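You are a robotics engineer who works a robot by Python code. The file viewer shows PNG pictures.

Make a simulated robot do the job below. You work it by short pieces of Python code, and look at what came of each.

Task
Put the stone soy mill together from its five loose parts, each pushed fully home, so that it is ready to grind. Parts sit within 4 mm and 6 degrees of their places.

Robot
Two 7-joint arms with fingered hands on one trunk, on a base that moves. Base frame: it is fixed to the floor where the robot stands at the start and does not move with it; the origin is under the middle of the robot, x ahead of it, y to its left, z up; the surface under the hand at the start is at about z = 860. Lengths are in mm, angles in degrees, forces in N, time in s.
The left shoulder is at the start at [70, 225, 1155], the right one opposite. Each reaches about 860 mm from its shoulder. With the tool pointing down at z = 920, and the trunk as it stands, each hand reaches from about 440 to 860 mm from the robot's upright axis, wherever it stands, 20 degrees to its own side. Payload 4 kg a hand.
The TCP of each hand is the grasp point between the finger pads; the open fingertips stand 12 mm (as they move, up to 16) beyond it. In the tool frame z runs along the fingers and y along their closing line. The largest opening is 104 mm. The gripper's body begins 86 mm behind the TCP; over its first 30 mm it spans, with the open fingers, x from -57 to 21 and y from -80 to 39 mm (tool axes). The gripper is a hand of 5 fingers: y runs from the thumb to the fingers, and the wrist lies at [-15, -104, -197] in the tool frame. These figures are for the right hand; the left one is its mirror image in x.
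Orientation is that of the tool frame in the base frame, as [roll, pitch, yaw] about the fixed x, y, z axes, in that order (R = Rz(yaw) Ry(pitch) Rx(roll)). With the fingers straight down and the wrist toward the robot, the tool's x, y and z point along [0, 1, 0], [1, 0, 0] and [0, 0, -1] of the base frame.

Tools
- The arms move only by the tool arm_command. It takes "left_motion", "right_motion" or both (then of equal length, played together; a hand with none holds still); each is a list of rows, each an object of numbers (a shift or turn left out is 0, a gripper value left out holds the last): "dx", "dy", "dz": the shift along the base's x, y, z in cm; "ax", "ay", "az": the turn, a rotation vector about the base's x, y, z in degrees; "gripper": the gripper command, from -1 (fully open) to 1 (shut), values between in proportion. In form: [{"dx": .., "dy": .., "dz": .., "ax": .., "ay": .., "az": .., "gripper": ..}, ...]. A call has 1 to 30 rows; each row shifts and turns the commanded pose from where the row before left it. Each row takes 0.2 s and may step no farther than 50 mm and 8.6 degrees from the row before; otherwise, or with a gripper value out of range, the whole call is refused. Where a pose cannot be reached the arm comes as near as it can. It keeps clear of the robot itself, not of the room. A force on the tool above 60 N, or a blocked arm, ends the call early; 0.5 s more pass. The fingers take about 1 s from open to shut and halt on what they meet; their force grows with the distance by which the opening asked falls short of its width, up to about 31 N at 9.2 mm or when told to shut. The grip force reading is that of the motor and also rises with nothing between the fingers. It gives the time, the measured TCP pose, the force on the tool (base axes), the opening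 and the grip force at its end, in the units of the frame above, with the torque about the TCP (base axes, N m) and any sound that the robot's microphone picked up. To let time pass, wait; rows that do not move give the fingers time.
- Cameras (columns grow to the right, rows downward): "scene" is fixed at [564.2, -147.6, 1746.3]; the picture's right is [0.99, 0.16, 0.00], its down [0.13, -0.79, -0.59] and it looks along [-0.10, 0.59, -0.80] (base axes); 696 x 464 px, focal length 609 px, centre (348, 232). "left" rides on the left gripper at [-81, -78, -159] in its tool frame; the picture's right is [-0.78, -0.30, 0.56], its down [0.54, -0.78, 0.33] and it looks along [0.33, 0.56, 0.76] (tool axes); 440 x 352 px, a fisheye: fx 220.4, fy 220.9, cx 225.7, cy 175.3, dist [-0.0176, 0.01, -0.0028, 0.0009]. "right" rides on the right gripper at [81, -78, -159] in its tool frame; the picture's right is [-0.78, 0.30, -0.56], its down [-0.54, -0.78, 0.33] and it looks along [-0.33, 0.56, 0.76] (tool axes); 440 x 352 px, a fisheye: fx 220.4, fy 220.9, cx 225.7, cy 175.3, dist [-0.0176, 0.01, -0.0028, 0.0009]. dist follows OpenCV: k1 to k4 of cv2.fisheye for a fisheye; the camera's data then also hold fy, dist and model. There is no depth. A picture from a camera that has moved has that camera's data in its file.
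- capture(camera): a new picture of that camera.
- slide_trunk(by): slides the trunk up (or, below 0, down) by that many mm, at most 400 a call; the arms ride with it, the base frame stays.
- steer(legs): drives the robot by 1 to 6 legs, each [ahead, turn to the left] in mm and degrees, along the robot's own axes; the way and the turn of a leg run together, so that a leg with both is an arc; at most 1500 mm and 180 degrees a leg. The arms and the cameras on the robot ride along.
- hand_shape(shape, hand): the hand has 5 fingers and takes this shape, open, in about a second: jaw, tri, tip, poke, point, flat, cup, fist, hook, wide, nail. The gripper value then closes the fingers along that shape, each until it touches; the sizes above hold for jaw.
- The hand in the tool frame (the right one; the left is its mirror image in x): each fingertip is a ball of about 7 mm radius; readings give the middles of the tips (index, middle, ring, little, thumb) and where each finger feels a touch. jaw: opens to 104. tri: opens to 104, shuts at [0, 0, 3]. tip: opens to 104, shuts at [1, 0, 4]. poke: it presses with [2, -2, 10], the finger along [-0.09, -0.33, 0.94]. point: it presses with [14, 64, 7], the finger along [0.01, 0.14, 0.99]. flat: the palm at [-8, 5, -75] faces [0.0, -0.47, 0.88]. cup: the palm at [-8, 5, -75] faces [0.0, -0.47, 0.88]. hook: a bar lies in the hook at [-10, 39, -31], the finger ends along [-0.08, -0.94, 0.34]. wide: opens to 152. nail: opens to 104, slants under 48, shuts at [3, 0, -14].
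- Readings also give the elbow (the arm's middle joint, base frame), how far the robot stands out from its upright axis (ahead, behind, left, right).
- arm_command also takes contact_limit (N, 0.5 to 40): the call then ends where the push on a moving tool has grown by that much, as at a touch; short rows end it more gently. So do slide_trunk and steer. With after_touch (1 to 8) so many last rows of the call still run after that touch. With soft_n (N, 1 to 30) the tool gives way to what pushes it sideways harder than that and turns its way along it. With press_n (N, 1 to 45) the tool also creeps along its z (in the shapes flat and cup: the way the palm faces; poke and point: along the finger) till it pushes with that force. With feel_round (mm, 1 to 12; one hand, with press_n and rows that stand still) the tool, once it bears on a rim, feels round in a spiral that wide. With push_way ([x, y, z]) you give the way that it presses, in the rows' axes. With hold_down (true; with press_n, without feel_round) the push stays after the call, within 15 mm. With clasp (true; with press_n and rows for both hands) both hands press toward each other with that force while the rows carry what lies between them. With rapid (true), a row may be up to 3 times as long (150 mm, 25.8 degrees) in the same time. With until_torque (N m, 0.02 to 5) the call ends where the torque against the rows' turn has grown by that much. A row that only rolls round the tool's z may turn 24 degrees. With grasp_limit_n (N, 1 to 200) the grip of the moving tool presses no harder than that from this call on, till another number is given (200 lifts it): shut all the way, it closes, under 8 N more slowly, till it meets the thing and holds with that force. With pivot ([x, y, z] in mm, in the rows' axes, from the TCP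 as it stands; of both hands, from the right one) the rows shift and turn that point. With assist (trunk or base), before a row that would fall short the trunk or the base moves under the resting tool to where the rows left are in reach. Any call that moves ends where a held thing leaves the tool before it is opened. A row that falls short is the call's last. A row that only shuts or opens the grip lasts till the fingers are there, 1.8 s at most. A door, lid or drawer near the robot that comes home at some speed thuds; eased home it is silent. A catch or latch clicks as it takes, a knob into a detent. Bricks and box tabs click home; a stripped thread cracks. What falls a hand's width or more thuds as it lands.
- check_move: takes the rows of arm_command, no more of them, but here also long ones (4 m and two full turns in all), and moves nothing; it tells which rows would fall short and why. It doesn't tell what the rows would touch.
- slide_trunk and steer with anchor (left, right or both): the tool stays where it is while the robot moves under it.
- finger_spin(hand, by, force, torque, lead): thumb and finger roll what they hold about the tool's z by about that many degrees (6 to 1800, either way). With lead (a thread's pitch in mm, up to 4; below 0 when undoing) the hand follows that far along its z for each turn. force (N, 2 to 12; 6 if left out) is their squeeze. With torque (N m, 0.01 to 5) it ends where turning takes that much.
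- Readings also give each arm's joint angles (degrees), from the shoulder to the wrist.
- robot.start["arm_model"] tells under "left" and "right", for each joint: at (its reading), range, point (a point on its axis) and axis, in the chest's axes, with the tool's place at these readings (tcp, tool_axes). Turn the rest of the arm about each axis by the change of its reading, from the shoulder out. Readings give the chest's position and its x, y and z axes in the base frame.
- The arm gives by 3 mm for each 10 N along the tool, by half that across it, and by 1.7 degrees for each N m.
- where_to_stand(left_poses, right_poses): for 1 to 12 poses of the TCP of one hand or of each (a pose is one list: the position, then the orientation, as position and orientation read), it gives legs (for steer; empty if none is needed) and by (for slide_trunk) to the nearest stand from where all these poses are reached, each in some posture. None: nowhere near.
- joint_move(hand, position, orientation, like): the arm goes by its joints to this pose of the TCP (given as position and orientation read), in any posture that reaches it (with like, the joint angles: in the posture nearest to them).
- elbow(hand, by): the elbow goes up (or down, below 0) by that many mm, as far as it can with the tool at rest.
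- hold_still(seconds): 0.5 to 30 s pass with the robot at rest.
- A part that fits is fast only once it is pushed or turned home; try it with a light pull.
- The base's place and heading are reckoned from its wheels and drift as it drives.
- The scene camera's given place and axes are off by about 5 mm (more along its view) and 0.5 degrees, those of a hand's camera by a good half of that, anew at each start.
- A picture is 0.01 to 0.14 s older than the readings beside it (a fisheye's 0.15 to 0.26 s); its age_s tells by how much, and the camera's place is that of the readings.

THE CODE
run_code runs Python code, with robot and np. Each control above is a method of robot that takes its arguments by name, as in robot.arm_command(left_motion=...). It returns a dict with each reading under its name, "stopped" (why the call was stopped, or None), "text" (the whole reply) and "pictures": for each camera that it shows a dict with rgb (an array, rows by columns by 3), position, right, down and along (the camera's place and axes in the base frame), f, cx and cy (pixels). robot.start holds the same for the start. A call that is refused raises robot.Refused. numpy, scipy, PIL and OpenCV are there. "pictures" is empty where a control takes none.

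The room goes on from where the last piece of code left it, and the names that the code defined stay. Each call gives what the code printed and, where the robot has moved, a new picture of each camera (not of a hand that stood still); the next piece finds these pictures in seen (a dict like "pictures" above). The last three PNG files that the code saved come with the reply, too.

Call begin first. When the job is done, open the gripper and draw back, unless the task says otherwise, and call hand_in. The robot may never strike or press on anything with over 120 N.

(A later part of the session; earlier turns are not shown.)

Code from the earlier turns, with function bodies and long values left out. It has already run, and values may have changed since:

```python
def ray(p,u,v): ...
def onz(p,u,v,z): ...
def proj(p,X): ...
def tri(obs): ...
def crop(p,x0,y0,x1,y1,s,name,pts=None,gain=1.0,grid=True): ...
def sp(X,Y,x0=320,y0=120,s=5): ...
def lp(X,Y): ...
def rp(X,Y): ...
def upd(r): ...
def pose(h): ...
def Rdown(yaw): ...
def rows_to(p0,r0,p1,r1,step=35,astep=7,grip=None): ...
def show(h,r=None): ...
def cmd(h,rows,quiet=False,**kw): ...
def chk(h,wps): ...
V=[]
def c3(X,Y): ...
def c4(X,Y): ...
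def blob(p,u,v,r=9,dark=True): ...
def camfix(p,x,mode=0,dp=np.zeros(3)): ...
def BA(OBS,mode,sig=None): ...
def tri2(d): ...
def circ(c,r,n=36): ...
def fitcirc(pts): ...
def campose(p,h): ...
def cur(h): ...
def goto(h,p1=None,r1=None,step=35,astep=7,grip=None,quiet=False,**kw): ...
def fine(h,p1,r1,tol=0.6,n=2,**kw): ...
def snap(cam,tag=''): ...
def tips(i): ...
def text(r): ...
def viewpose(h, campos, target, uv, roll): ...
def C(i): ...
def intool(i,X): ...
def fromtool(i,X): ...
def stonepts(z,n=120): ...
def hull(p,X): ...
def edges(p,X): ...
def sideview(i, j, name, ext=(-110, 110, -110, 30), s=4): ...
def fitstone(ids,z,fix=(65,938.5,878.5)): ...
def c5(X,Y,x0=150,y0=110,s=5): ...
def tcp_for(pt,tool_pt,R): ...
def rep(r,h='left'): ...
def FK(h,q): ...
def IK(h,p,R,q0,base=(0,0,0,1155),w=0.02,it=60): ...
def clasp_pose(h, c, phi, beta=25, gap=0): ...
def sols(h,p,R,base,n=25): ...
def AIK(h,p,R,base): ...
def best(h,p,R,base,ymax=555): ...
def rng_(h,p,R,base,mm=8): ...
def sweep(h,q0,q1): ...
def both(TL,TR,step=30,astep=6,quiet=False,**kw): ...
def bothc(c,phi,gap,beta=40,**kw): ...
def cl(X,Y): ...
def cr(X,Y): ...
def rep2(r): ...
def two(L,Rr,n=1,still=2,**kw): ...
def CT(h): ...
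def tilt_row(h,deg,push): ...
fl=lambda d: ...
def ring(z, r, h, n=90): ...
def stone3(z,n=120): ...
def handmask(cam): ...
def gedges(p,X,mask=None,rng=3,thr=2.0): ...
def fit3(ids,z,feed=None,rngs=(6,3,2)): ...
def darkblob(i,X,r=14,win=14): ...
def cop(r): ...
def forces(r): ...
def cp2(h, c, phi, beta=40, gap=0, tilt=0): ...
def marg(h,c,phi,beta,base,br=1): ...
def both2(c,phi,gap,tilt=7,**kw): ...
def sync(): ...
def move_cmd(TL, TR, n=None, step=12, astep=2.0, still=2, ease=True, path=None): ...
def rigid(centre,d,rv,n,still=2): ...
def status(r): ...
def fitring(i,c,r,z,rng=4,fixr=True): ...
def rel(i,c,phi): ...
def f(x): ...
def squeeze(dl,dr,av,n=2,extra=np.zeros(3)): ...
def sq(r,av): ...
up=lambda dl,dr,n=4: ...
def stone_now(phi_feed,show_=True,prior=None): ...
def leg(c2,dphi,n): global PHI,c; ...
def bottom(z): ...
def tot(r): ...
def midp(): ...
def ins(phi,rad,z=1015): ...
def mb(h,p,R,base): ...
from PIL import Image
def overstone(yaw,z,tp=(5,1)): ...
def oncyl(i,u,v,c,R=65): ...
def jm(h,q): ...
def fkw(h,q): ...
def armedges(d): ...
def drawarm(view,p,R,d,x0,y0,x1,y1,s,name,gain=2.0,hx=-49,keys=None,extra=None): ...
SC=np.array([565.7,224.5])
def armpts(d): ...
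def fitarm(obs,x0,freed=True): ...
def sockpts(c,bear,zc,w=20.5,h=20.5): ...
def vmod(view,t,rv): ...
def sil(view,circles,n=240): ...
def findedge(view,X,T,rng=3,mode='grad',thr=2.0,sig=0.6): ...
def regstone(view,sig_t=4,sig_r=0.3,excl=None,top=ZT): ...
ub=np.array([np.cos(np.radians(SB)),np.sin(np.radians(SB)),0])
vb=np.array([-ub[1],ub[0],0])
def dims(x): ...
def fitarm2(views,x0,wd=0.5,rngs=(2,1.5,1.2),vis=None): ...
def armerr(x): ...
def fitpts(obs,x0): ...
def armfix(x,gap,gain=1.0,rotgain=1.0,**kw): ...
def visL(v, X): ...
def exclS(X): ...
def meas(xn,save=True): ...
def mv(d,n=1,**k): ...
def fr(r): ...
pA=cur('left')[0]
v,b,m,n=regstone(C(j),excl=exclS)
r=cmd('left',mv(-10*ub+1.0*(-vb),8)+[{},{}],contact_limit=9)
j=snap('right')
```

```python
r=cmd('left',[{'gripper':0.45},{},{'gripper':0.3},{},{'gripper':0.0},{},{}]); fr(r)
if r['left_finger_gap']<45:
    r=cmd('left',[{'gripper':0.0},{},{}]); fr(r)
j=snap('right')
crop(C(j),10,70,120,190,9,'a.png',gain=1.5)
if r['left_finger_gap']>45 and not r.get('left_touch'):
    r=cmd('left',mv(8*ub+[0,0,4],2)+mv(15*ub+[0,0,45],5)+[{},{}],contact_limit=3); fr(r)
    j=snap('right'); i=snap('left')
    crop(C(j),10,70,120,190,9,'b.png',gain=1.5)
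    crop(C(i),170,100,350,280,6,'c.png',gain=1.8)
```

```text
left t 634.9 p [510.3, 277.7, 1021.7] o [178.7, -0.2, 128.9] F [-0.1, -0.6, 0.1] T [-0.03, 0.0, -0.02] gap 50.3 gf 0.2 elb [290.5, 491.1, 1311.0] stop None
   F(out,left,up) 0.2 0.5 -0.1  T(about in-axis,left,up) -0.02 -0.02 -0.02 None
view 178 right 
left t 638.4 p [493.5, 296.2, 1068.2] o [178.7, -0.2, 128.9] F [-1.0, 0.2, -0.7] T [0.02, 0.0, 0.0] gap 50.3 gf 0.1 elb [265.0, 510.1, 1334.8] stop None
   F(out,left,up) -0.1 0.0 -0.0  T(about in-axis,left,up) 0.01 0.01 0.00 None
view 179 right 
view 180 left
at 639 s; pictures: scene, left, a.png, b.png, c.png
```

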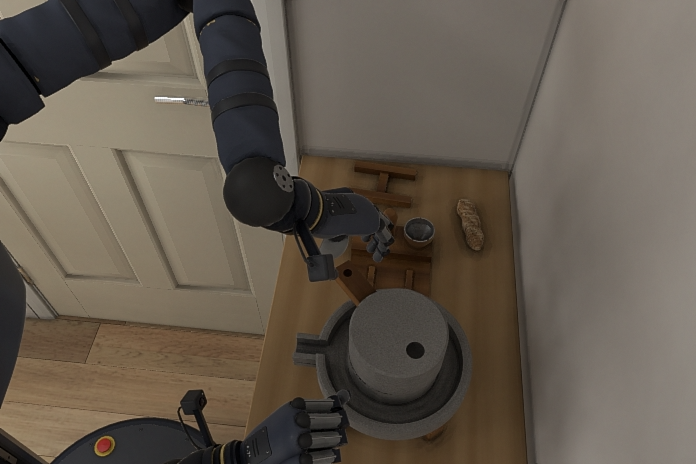

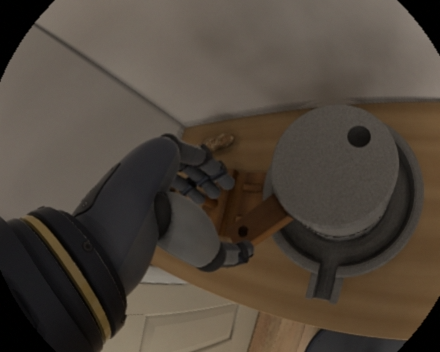

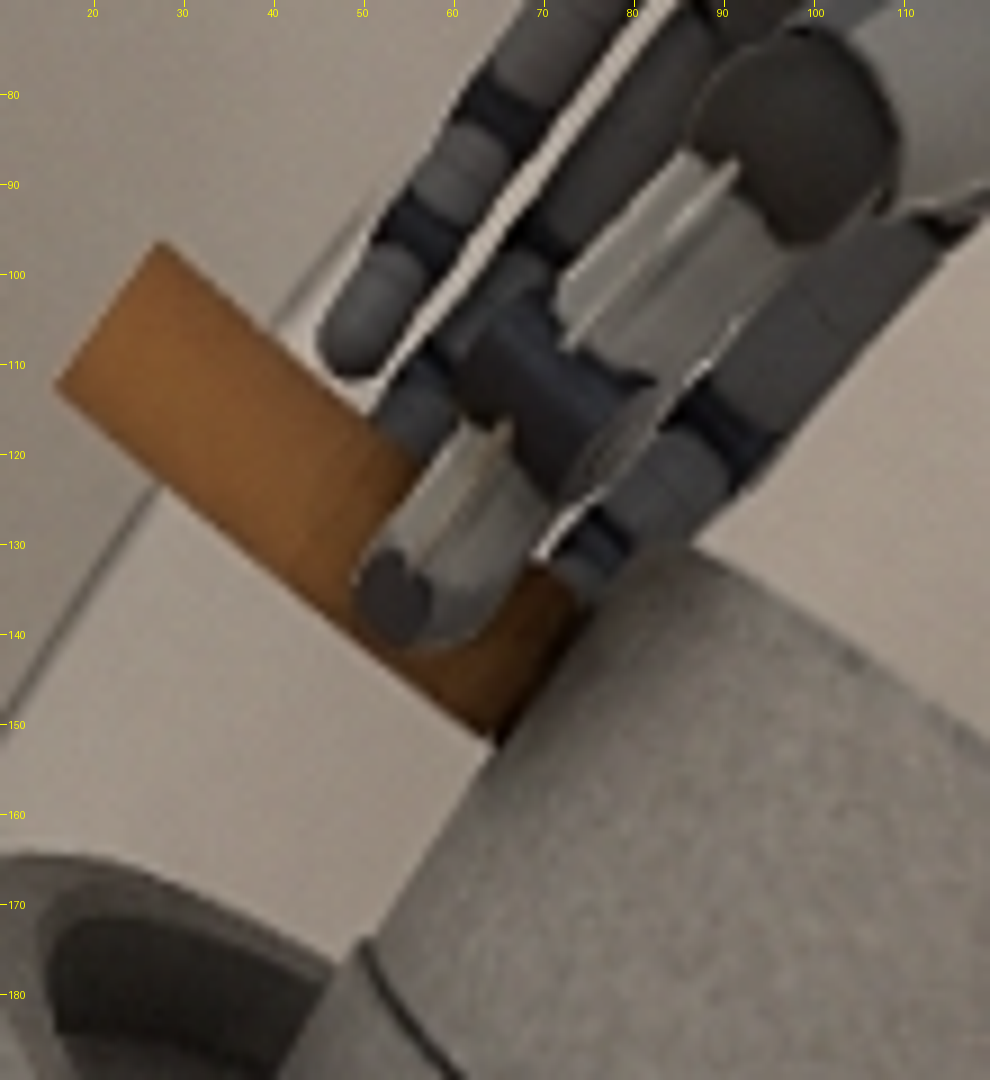

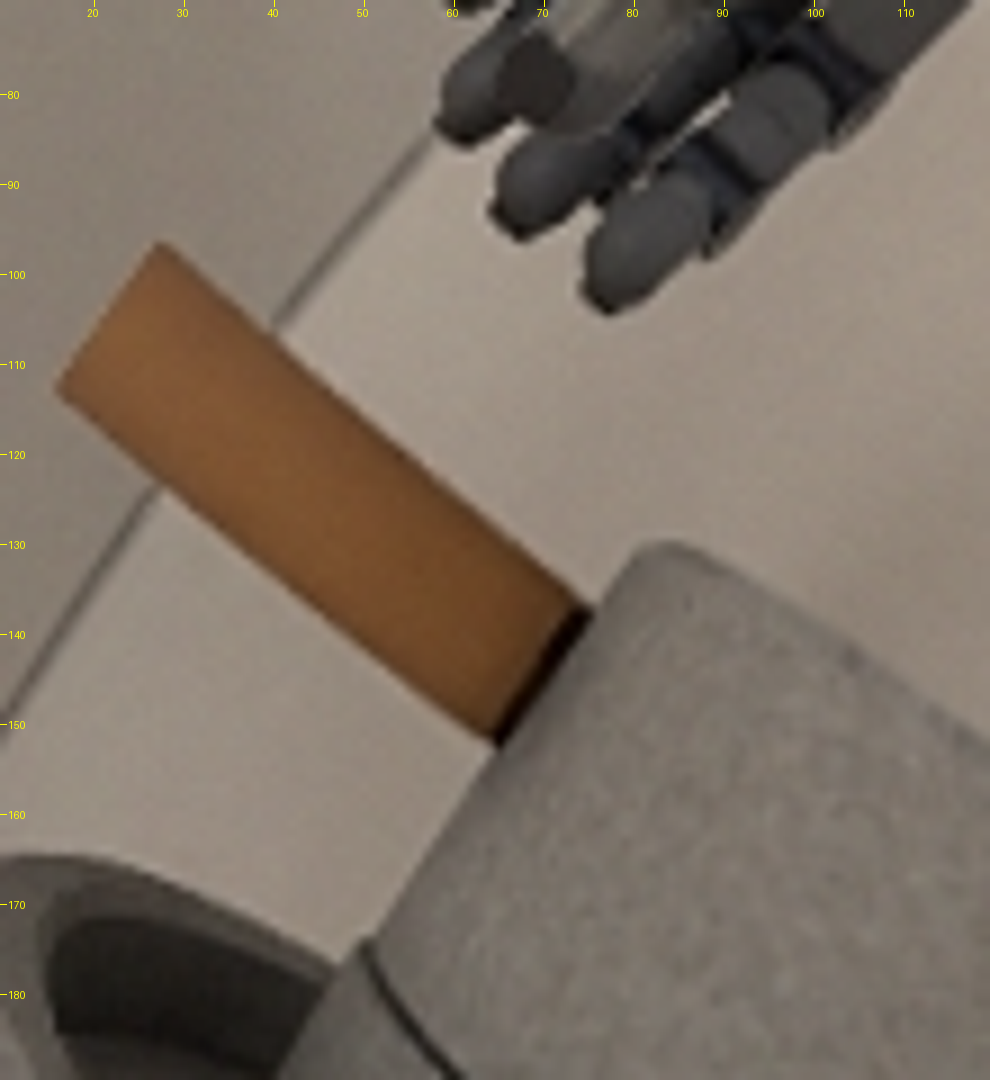

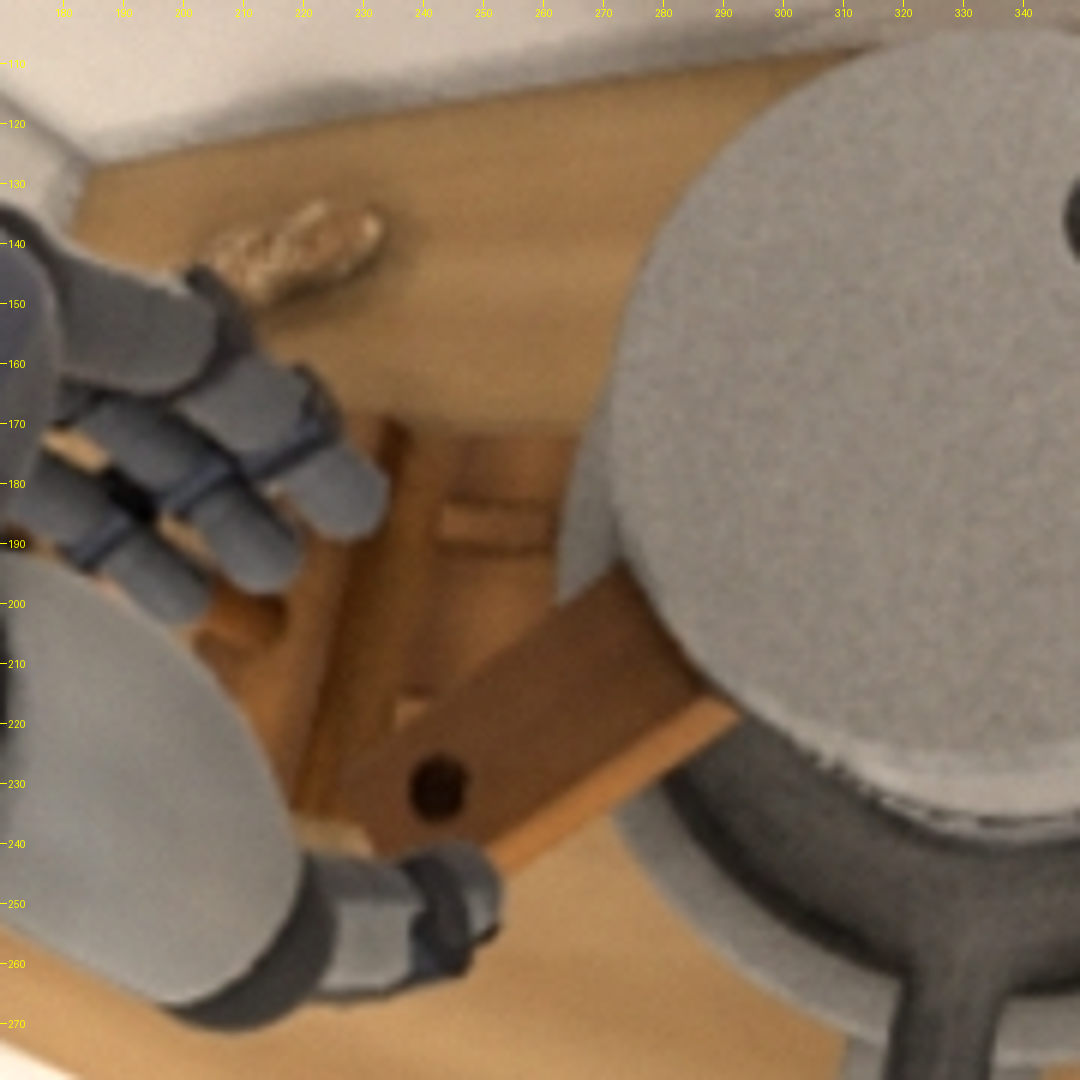

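```python
goto('left',np.array([490,400,1075.]),Rdown(125),step=25)
r=robot.hand_shape(shape='tip',hand='left'); upd(r); print(r['left_fingertips'])
wps=[(np.array([500,500,1030.]),Rdown(120)),(np.array([490,515,1000.]),Rdown(120)),(np.array([490,505,1000.]),Rdown(170)),(np.array([523,481,1000.]),Rdown(135)),(np.array([523,481,945.]),Rdown(135))]
o=chk('left',wps)
if 'every row' in o['text']:
    goto('left',*wps[0],step=25); goto('left',*wps[1],step=15); robot.hold_still(seconds=0.5); h1=snap('left')
    goto('left',*wps[2],step=15); robot.hold_still(seconds=0.5); h2=snap('left')
    for h,n in((h1,'a.png'),(h2,'b.png')):
        u,v=proj(C(h),np.array([523,481,920.]))[0].astype(int); crop(C(h),u-60,v-60,u+60,v+60,8,n,gain=2.0)
```

```text
left t 640.8 p [491.4, 399.2, 1078.9] o [-179.7, 0.1, 124.8] F [-1.3, -0.8, -0.7] T [-0.01, 0.01, -0.02] gap 50.3 gf 0.1 elb [180.1, 570.1, 1334.3] stop None
   cam-derived [ 490.24  399.41 1078.34] [-179.8     0.27  124.88]
[[-0.1, 57.9, 2.6], [8.9, -2.5, -45.5], [24.7, -7.0, -52.5], [37.5, -7.9, -57.8], [-0.1, -59.3, 1.7]]
every row is in reach
left fingertips at the last pose, as now bent (base frame): [[563.0, 522.0, 942.0], [514.0, 485.0, 990.0], [499.0, 494.0, 997.0], [490.0, 501.0, 1002.0], [480.0, 440.0, 942.0]]
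left t 643.5 p [500.9, 499.3, 1031.7] o [179.8, -0.1, 120.2] F [-0.3, -0.2, -0.1] T [0.01, 0.03, 0.0] gap 92.5 gf 0.1 elb [131.3, 583.2, 1313.7] stop None
   cam-derived [ 501.35  500.26 1031.3 ] [179.73  -0.23 120.18]
left t 644.7 p [488.5, 513.8, 997.3] o [-179.6, 0.0, 119.8] F [-0.6, 0.2, -0.2] T [-0.02, 0.03, 0.02] gap 92.5 gf 0.1 elb [122.6, 586.3, 1304.2] stop None
   cam-derived [489.59 515.16 997.51] [-179.72    0.08  119.78]
view 181 left 
left t 648.3 p [488.7, 504.7, 1000.6] o [179.9, -0.1, 170.2] F [0.0, 0.0, -0.1] T [-0.01, 0.01, -0.02] gap 92.5 gf 0.0 elb [202.7, 554.4, 1295.1] stop None
   cam-derived [ 488.93  504.61 1001.1 ] [179.88  -0.17 170.15]
view 182 left
at 650 s; pictures: scene, left, a.png, b.png
```

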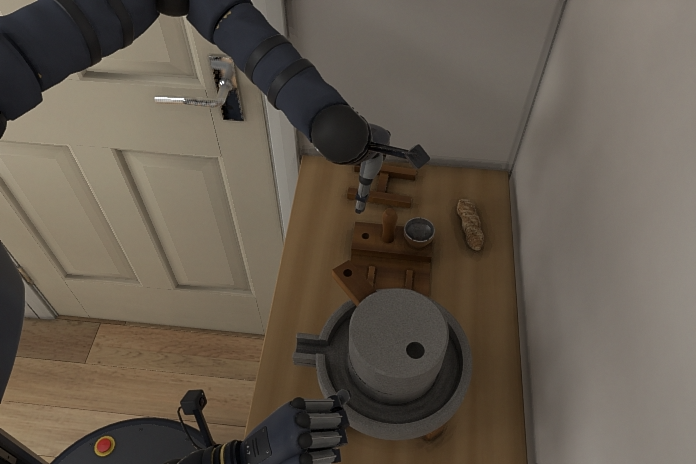

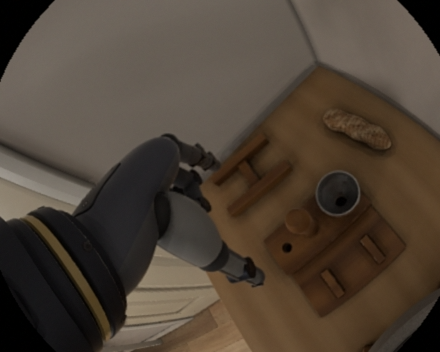

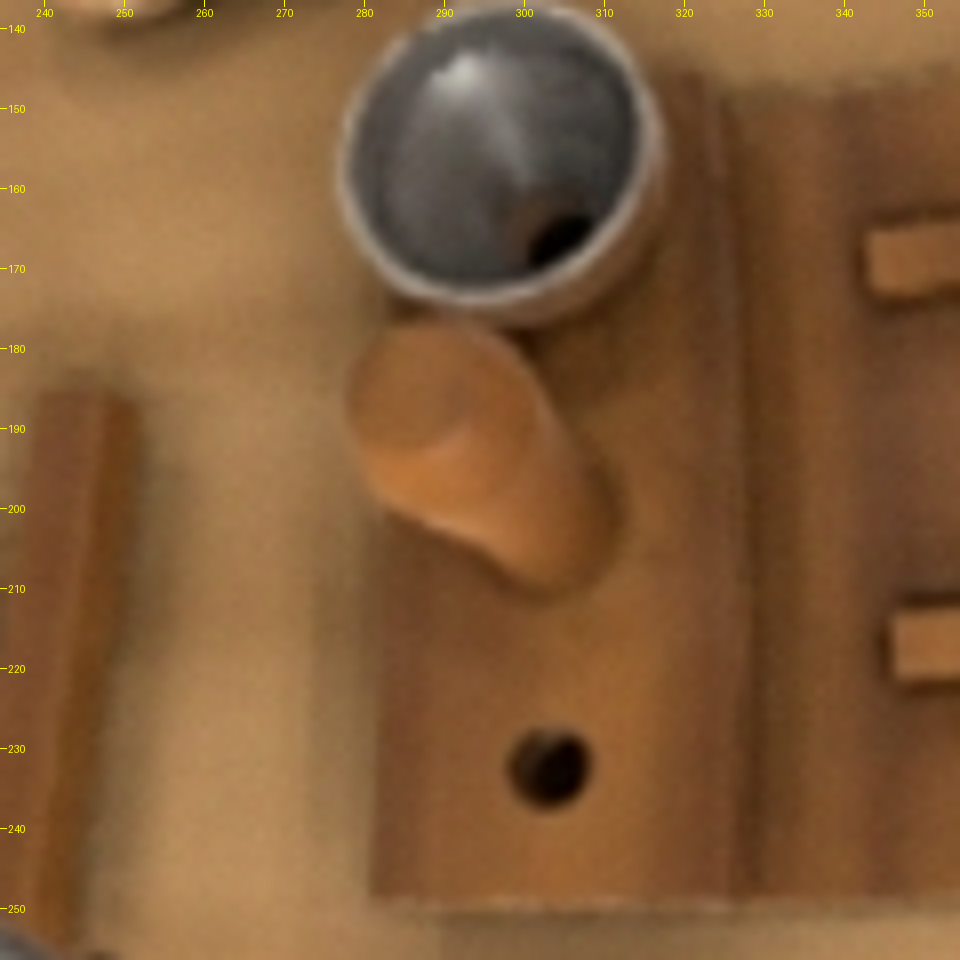

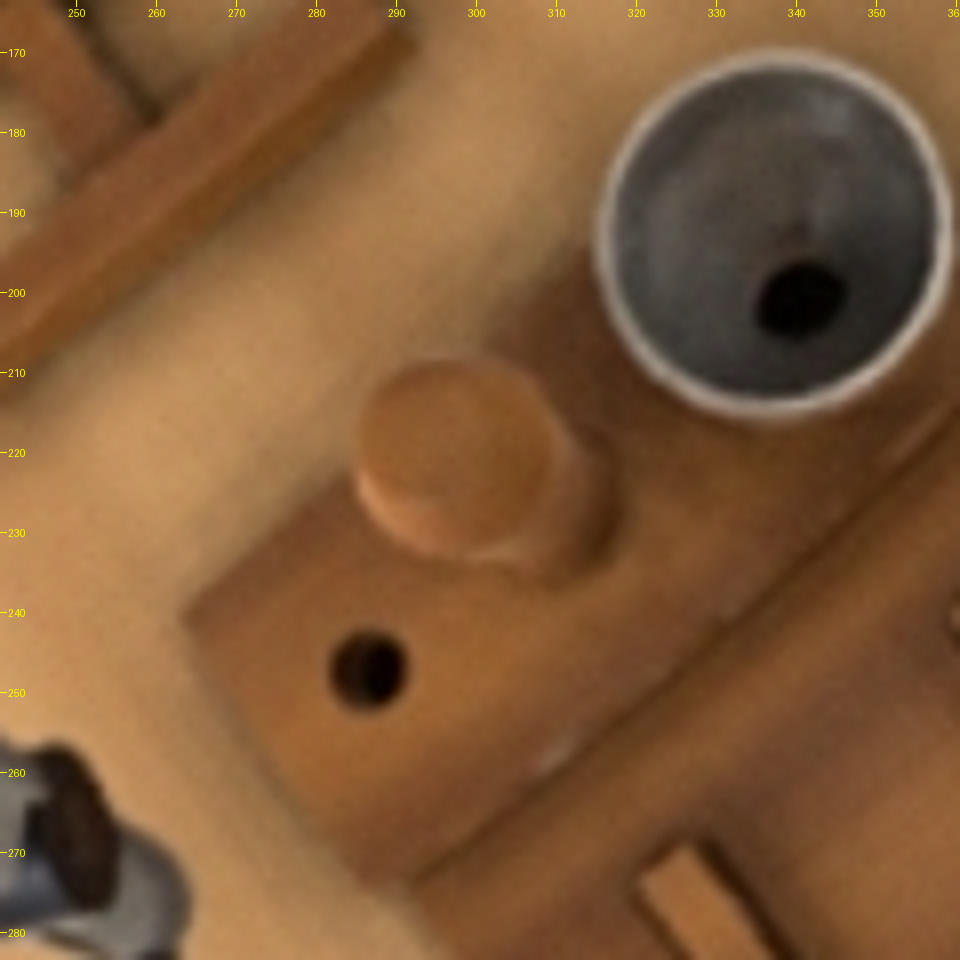

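```python
print('top',tri2({181:(286,185),182:(295.5,218),149:(236.5,160)}))
print('base',tri2({181:(302.5,201.5),182:(308.5,227),149:(258.5,175)}))
pb={181:blob(V[181],303,232,8),182:blob(V[182],286.5,247,8),149:blob(V[149],238.7,191.5,7)}
print('pinhole',tri2(pb))
HC=np.array([524.5,481.])
def hprof(c,prof): return np.vstack([circ(np.array([*c,z]),r,28) for z,r in prof])
prof=[(884,12.5),(905,10),(942,12.7),(954,8.5)]
ims=[]
for i in (181,182,149,152):
    u,v=proj(C(i),np.array([523,481,920.]))[0].astype(int); crop(C(i),u-35,v-35,u+35,v+35,8,'t.png',hprof(HC,prof),gain=2.2); ims.append(Image.open('t.png').copy())
W_=Image.new('RGB',(1120,1120))
for k,im in enumerate(ims): W_.paste(im,((k%2)*560,(k//2)*560))
W_.save('a.png')
import os; os.remove('t.png')
```

```text
top (array([527.08, 480.36, 951.28]), [2.4, 1.1, 2.8])
base (array([525.49, 480.63, 890.86]), [0.4, 0.7, 0.7])
pinhole (array([486.27, 478.96, 882.73]), [0.5, 0.8, 0.6])
at 650 s; pictures: a.png
```

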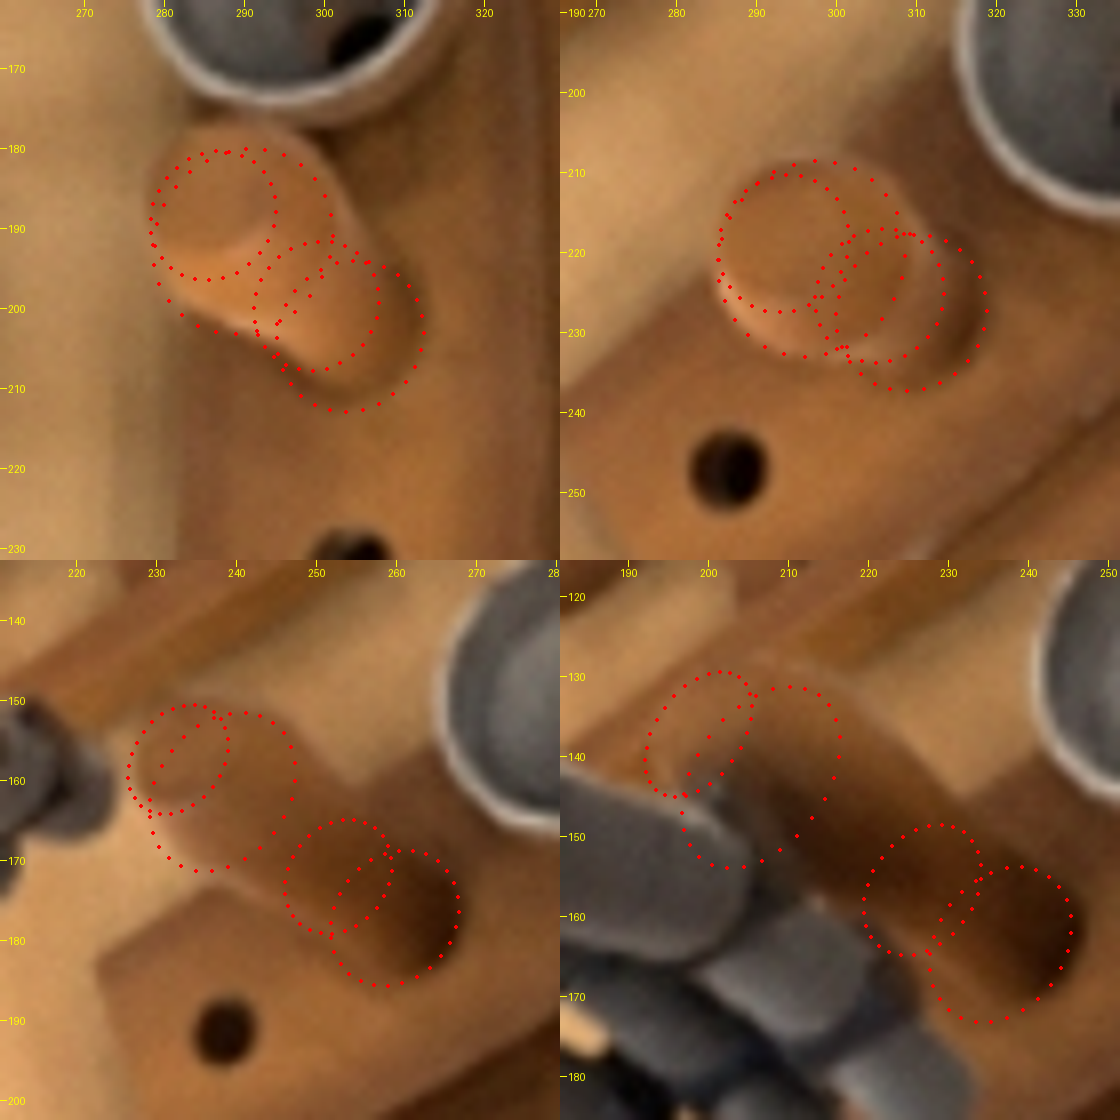

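```python
HC=np.array([526,480.8])
r=cmd('left',[{'gripper':-0.4},{'gripper':0.0},{},{}]); print(r['left_fingertips'])
goto('left',np.array([*HC,1000.]),Rdown(135),step=15)
goto('left',np.array([*HC,970.]),Rdown(135),step=10,contact_limit=3); robot.hold_still(seconds=0.5)
i=snap('left')
prof=[(884,11.5),(905,11),(935,13.2),(945,12.3),(953,8.5)]
u,v=proj(C(i),np.array([526,481,925.]))[0].astype(int); crop(C(i),u-55,v-55,u+55,v+55,9,'a.png',hprof(HC,prof),gain=2.2)
print(intool(i,np.array([*HC,935])))
```

```text
left t 653.7 p [488.5, 505.1, 1000.7] o [179.9, -0.1, 170.1] F [-0.1, 0.3, 0.5] T [-0.02, -0.03, -0.01] gap 50.3 gf 0.1 elb [201.9, 555.2, 1294.3] stop None
[[0.2, 31.7, 4.2], [8.4, -4.2, -47.2], [25.2, -7.3, -55.3], [35.8, -7.9, -62.4], [0.1, -33.7, 2.5]]
left t 655.3 p [526.5, 480.8, 999.2] o [-179.8, 0.0, 135.1] F [-0.4, 0.6, 0.1] T [0.01, -0.02, 0.0] gap 50.5 gf 0.0 elb [189.6, 563.9, 1303.6] stop None
   cam-derived [526.76 479.83 999.6 ] [-179.82   -0.03  135.1 ]
left t 656.8 p [525.9, 481.7, 969.3] o [180.0, 0.2, 134.8] F [0.8, 0.1, 1.4] T [0.0, -0.01, 0.0] gap 50.5 gf 0.0 elb [194.4, 561.8, 1292.5] stop None
   cam-derived [527.02 481.75 969.63] [179.9    0.14 134.87]
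view 183 left 
[-1.28 -1.25 34.09]
at 658 s; pictures: scene, left, a.png
```

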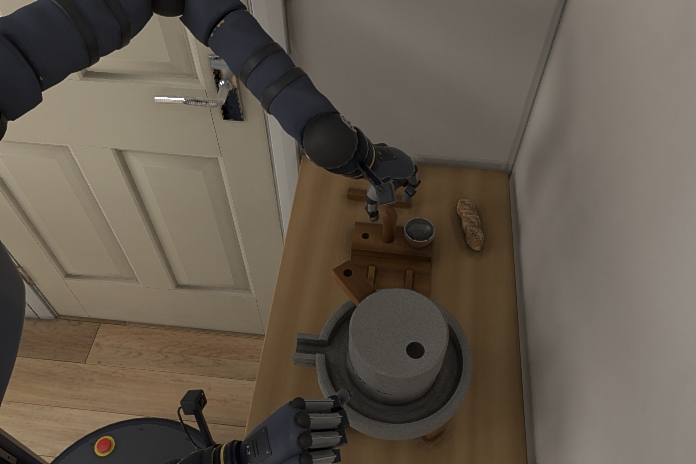

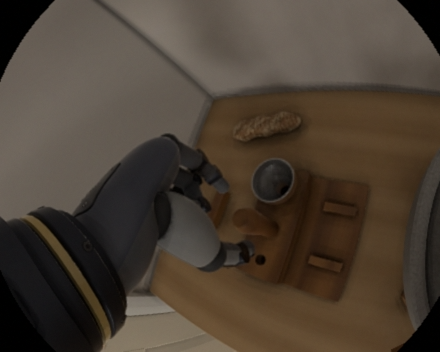

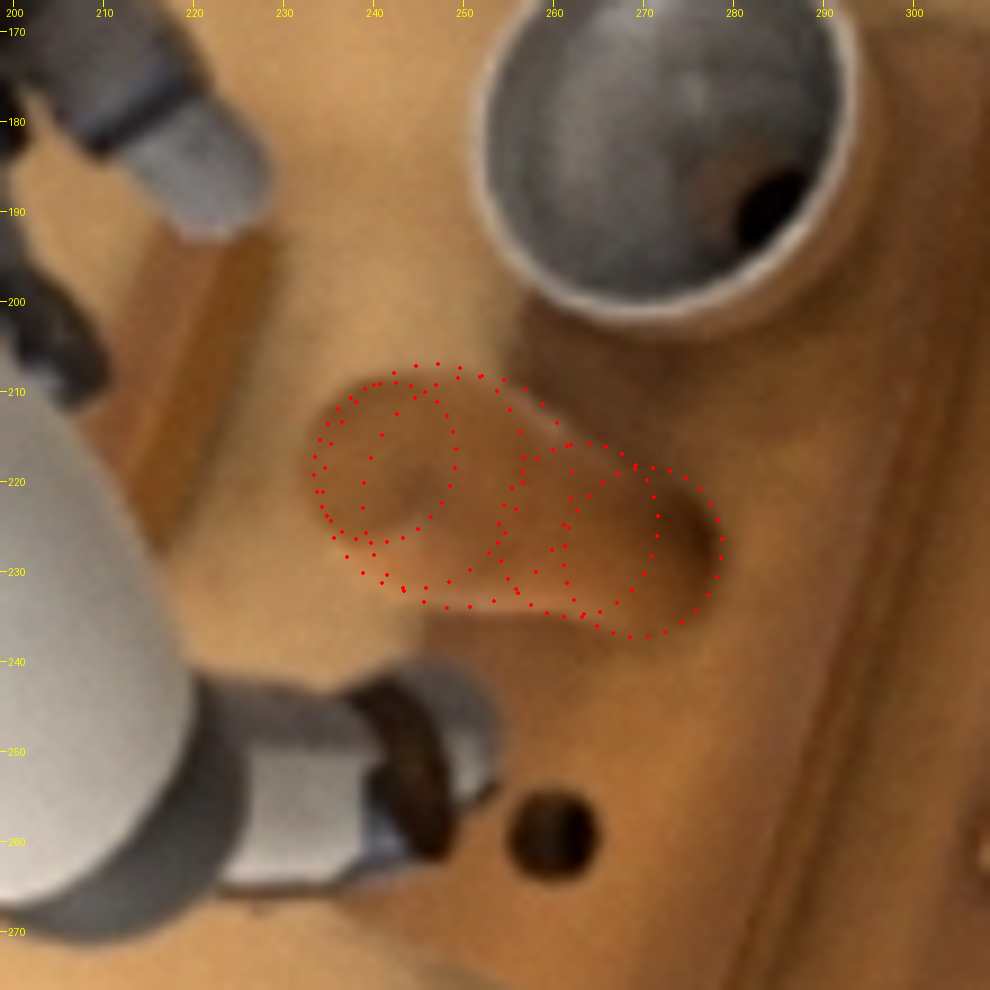

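```python
R135=Rdown(135)
p,R=cur('left')
tp=np.array([*HC,938.])-R135.apply([0.1,-1.0,0])
r=cmd('left',mv(tp-p,5)+[{},{}],contact_limit=2.5)
i=snap('left'); e=intool(i,np.array([*HC,935])); print(e)
u,v=proj(C(i),np.array([526,481,925.]))[0].astype(int); crop(C(i),u-55,v-55,u+55,v+55,9,'a.png',hprof(HC,prof),gain=2.2)
```

```text
left t 659.6 p [525.5, 480.3, 939.3] o [179.9, 0.2, 134.8] F [-0.7, 0.0, 0.0] T [-0.04, 0.01, 0.0] gap 50.5 gf 0.2 elb [203.5, 556.7, 1278.7] stop None
view 184 left 
[ 1.02 -0.06  4.34]
at 660 s; pictures: scene, left, a.png
```

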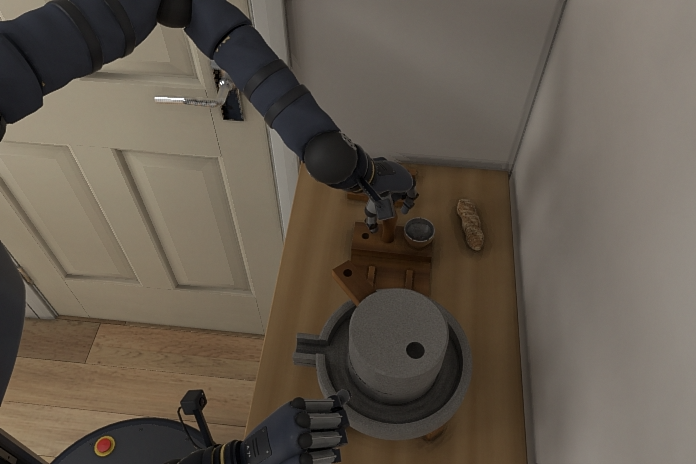

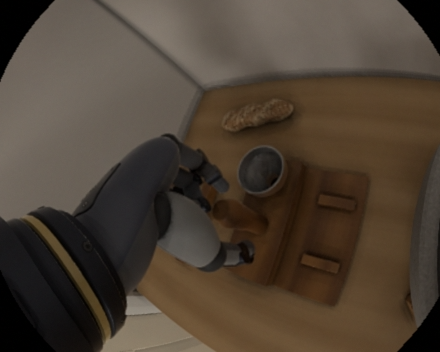

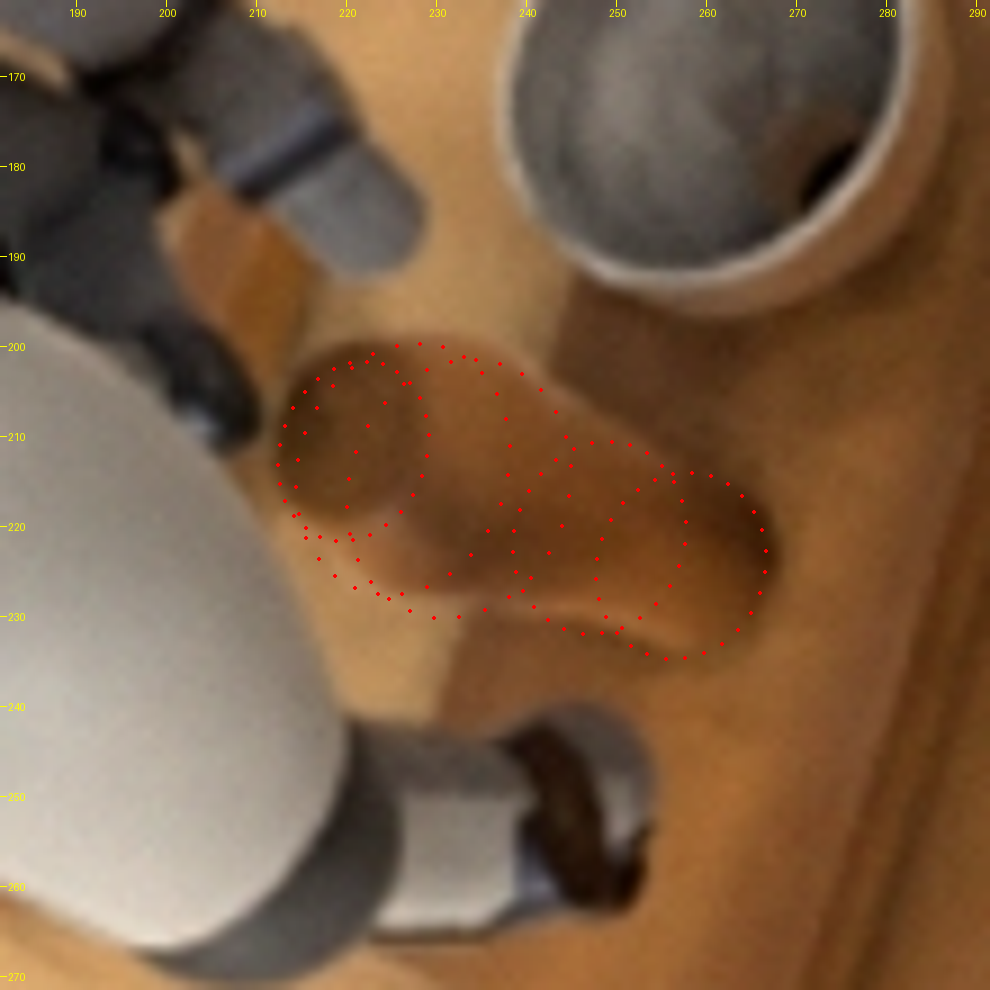

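```python
r=cmd('left',mv(R135.apply([0,1.2,0]))+[{'gripper':0.2},{'gripper':0.35},{}],grasp_limit_n=6)
r=cmd('left',[{'gripper':1},{},{}],grasp_limit_n=6); print(r.get('left_touch'),r['left_fingertips'])
r=cmd('left',[{'gripper':1},{},{}],grasp_limit_n=12); print(r.get('left_touch'),r['left_fingertips'],r.get('left_mean force'))
i=snap('left')
u,v=proj(C(i),np.array([526,481,925.]))[0].astype(int); crop(C(i),u-55,v-55,u+55,v+55,9,'a.png',hprof(HC,prof),gain=2.2)
```

```text
left t 661.6 p [526.9, 481.8, 940.0] o [179.9, 0.2, 134.8] F [-0.3, 0.4, 0.1] T [-0.02, 0.01, 0.02] gap 35.5 gf 0.2 elb [203.5, 556.7, 1278.7] stop None
left t 663.5 p [526.9, 481.9, 939.9] o [179.9, 0.2, 134.8] F [-0.5, 0.1, 0.5] T [0.0, 0.04, 0.02] gap 23.0 gf 6.1 elb [203.5, 556.7, 1278.7] stop None
[[0.4, 12.2, 3.0], None, None, None, [-0.1, -13.1, 3.3]] [[-0.3, 17.3, 4.5], [8.6, -4.3, -55.9], [24.6, -6.9, -63.0], [35.9, -7.5, -68.2], [0.7, -17.7, 3.0]]
left t 664.3 p [526.9, 481.8, 939.9] o [179.9, 0.2, 134.8] F [0.0, -0.5, 0.0] T [0.01, -0.02, 0.01] gap 22.2 gf 12.4 elb [203.5, 556.7, 1278.7] stop None
[[0.2, 11.9, 3.5], None, None, None, [-1.1, -11.8, 1.9]] [[-0.3, 17.3, 4.5], [8.0, -2.1, -58.2], [25.2, -5.3, -65.0], [37.0, -4.4, -69.7], [0.2, -17.5, 2.1]] [-0.2, 0.14, -0.02]
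view 185 left
at 665 s; pictures: scene, left, a.png
```

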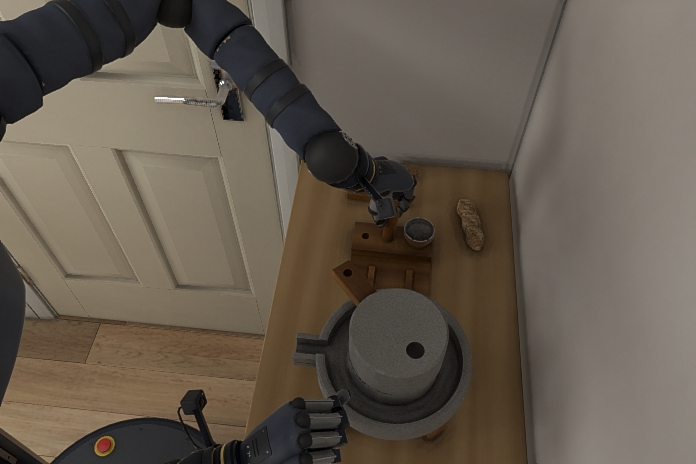

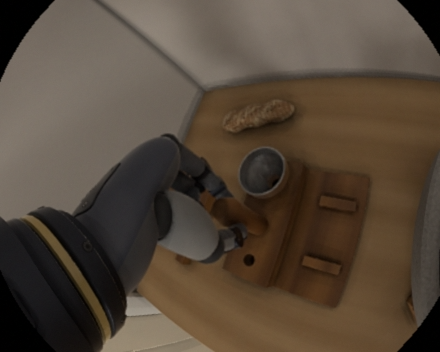

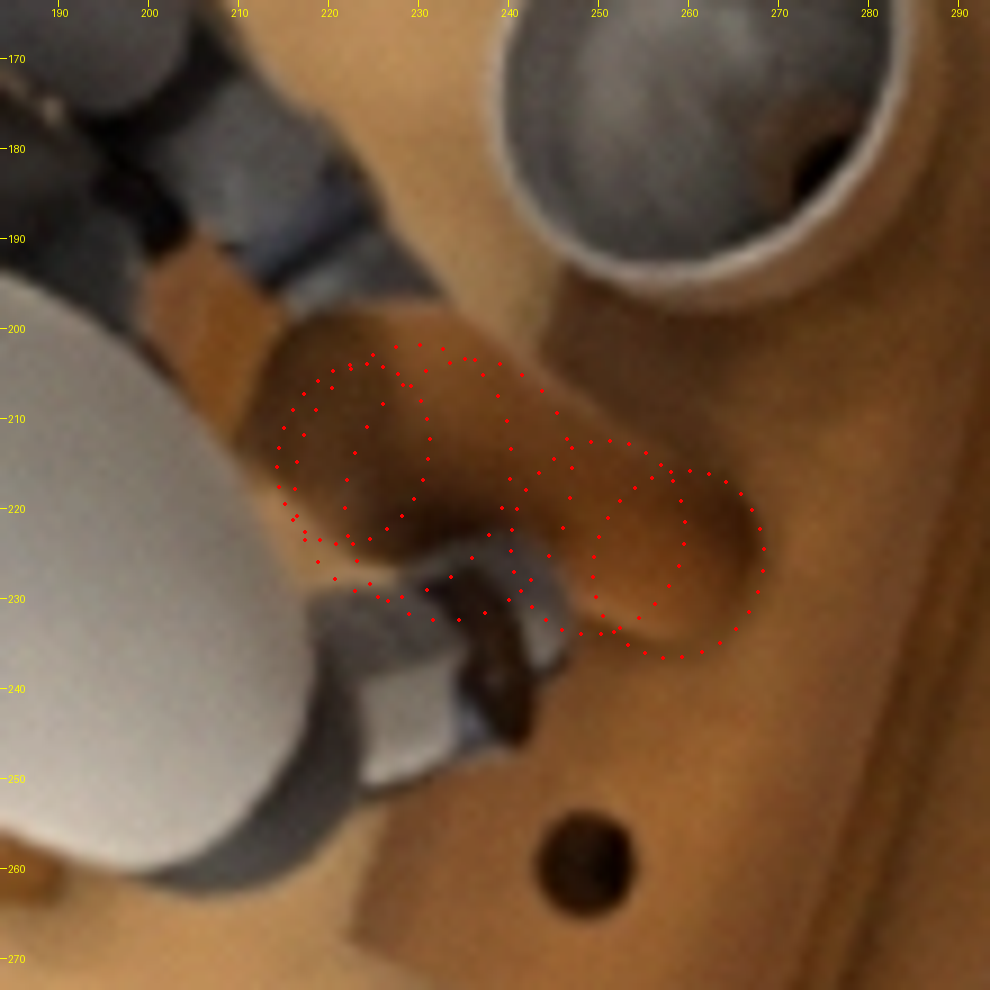

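```python
r=cmd('left',mv([0,0,30],10)+[{},{}],contact_limit=3); print(r.get('left_touch'),r.get('left_mean force'))
i=snap('left')
crop(C(i),190,170,310,280,9,'a.png',gain=2.2)
```

```text
left t 667.4 p [526.6, 481.8, 970.3] o [179.9, 0.2, 134.8] F [0.5, 0.2, -0.3] T [-0.02, 0.0, 0.01] gap 22.2 gf 11.8 elb [194.2, 559.1, 1292.4] stop None
[[-0.6, 12.1, 2.5], None, None, None, [-0.2, -12.5, 2.1]] [-0.14, 0.12, -0.24]
view 186 left
at 668 s; pictures: scene, left, a.png
```

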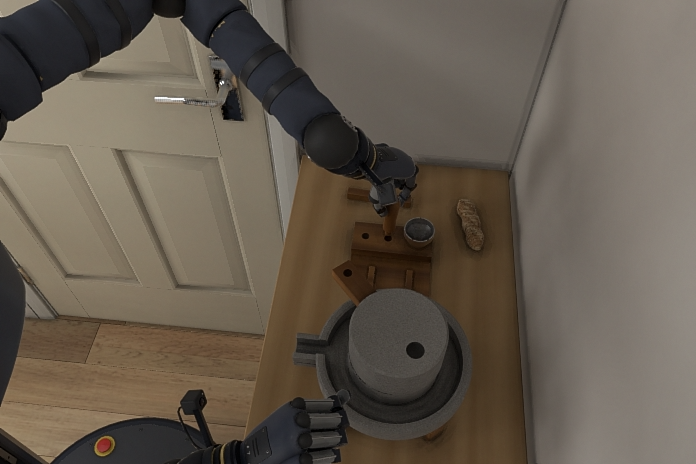

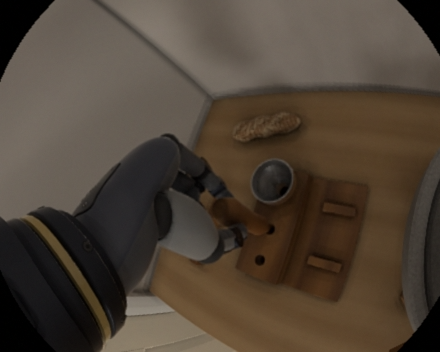

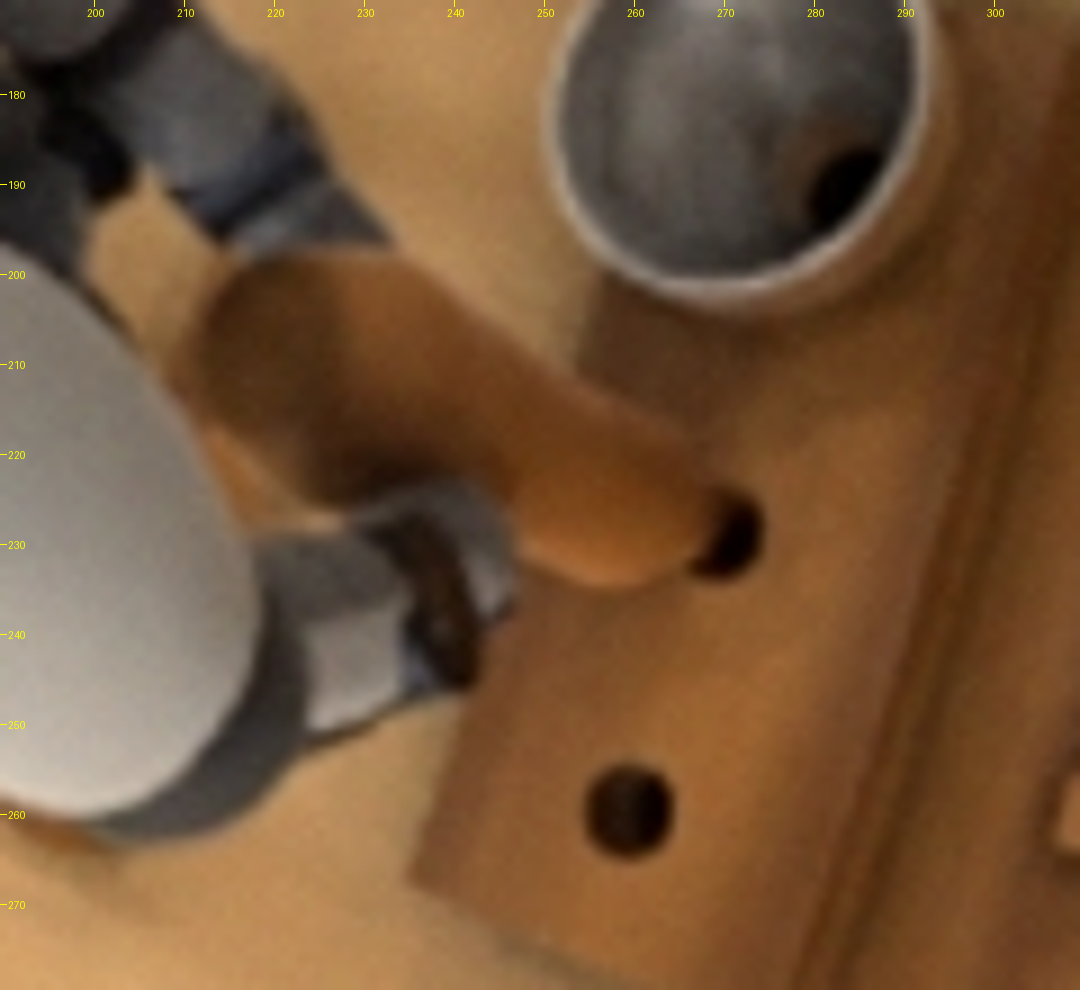

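```python
HOLE=np.array([*SC,1026.5])+(64.5+49)*ub; print(HOLE)
wps=[(np.array([520,470,1125.]),R135),(np.array([HOLE[0],HOLE[1],1125.]),R135)]
o=chk('left',wps+[(np.array([HOLE[0],HOLE[1],1075.]),R135)])
if 'every row' in o['text']:
    for p,R in wps:
        r=goto('left',p,R,step=15)
        if r['stopped']: break
    robot.hold_still(seconds=0.6)
    i=snap('left'); j=snap('right')
    crop(C(i),190,160,330,290,8,'a.png',gain=2.0)
    crop(C(j),0,0,130,160,7,'b.png',gain=1.5)
```

```text
[ 488.    307.24 1026.5 ]
every row is in reach
left fingertips at the last pose, as now bent (base frame): [[500.0, 318.0, 1070.0], [480.0, 310.0, 1133.0], [467.0, 320.0, 1139.0], [458.0, 329.0, 1144.0], [476.0, 294.0, 1072.0]]
left t 670.7 p [519.0, 471.4, 1126.7] o [-179.8, 0.0, 134.8] F [0.8, -0.8, 0.6] T [0.01, 0.0, 0.02] gap 22.2 gf 12.2 elb [170.1, 567.9, 1349.0] stop None
   cam-derived [ 520.99  472.24 1126.43] [-179.81    0.01  134.92]
left t 673.7 p [486.6, 306.3, 1121.0] o [-179.8, 0.0, 134.8] F [0.3, -0.3, -0.1] T [0.01, 0.01, 0.03] gap 22.2 gf 12.5 elb [255.2, 515.9, 1361.0] stop None
   cam-derived [ 488.56  305.58 1121.82] [-179.84   -0.03  134.71]
view 187 left 
view 188 right
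at 675 s; pictures: scene, left, a.png, b.png
```

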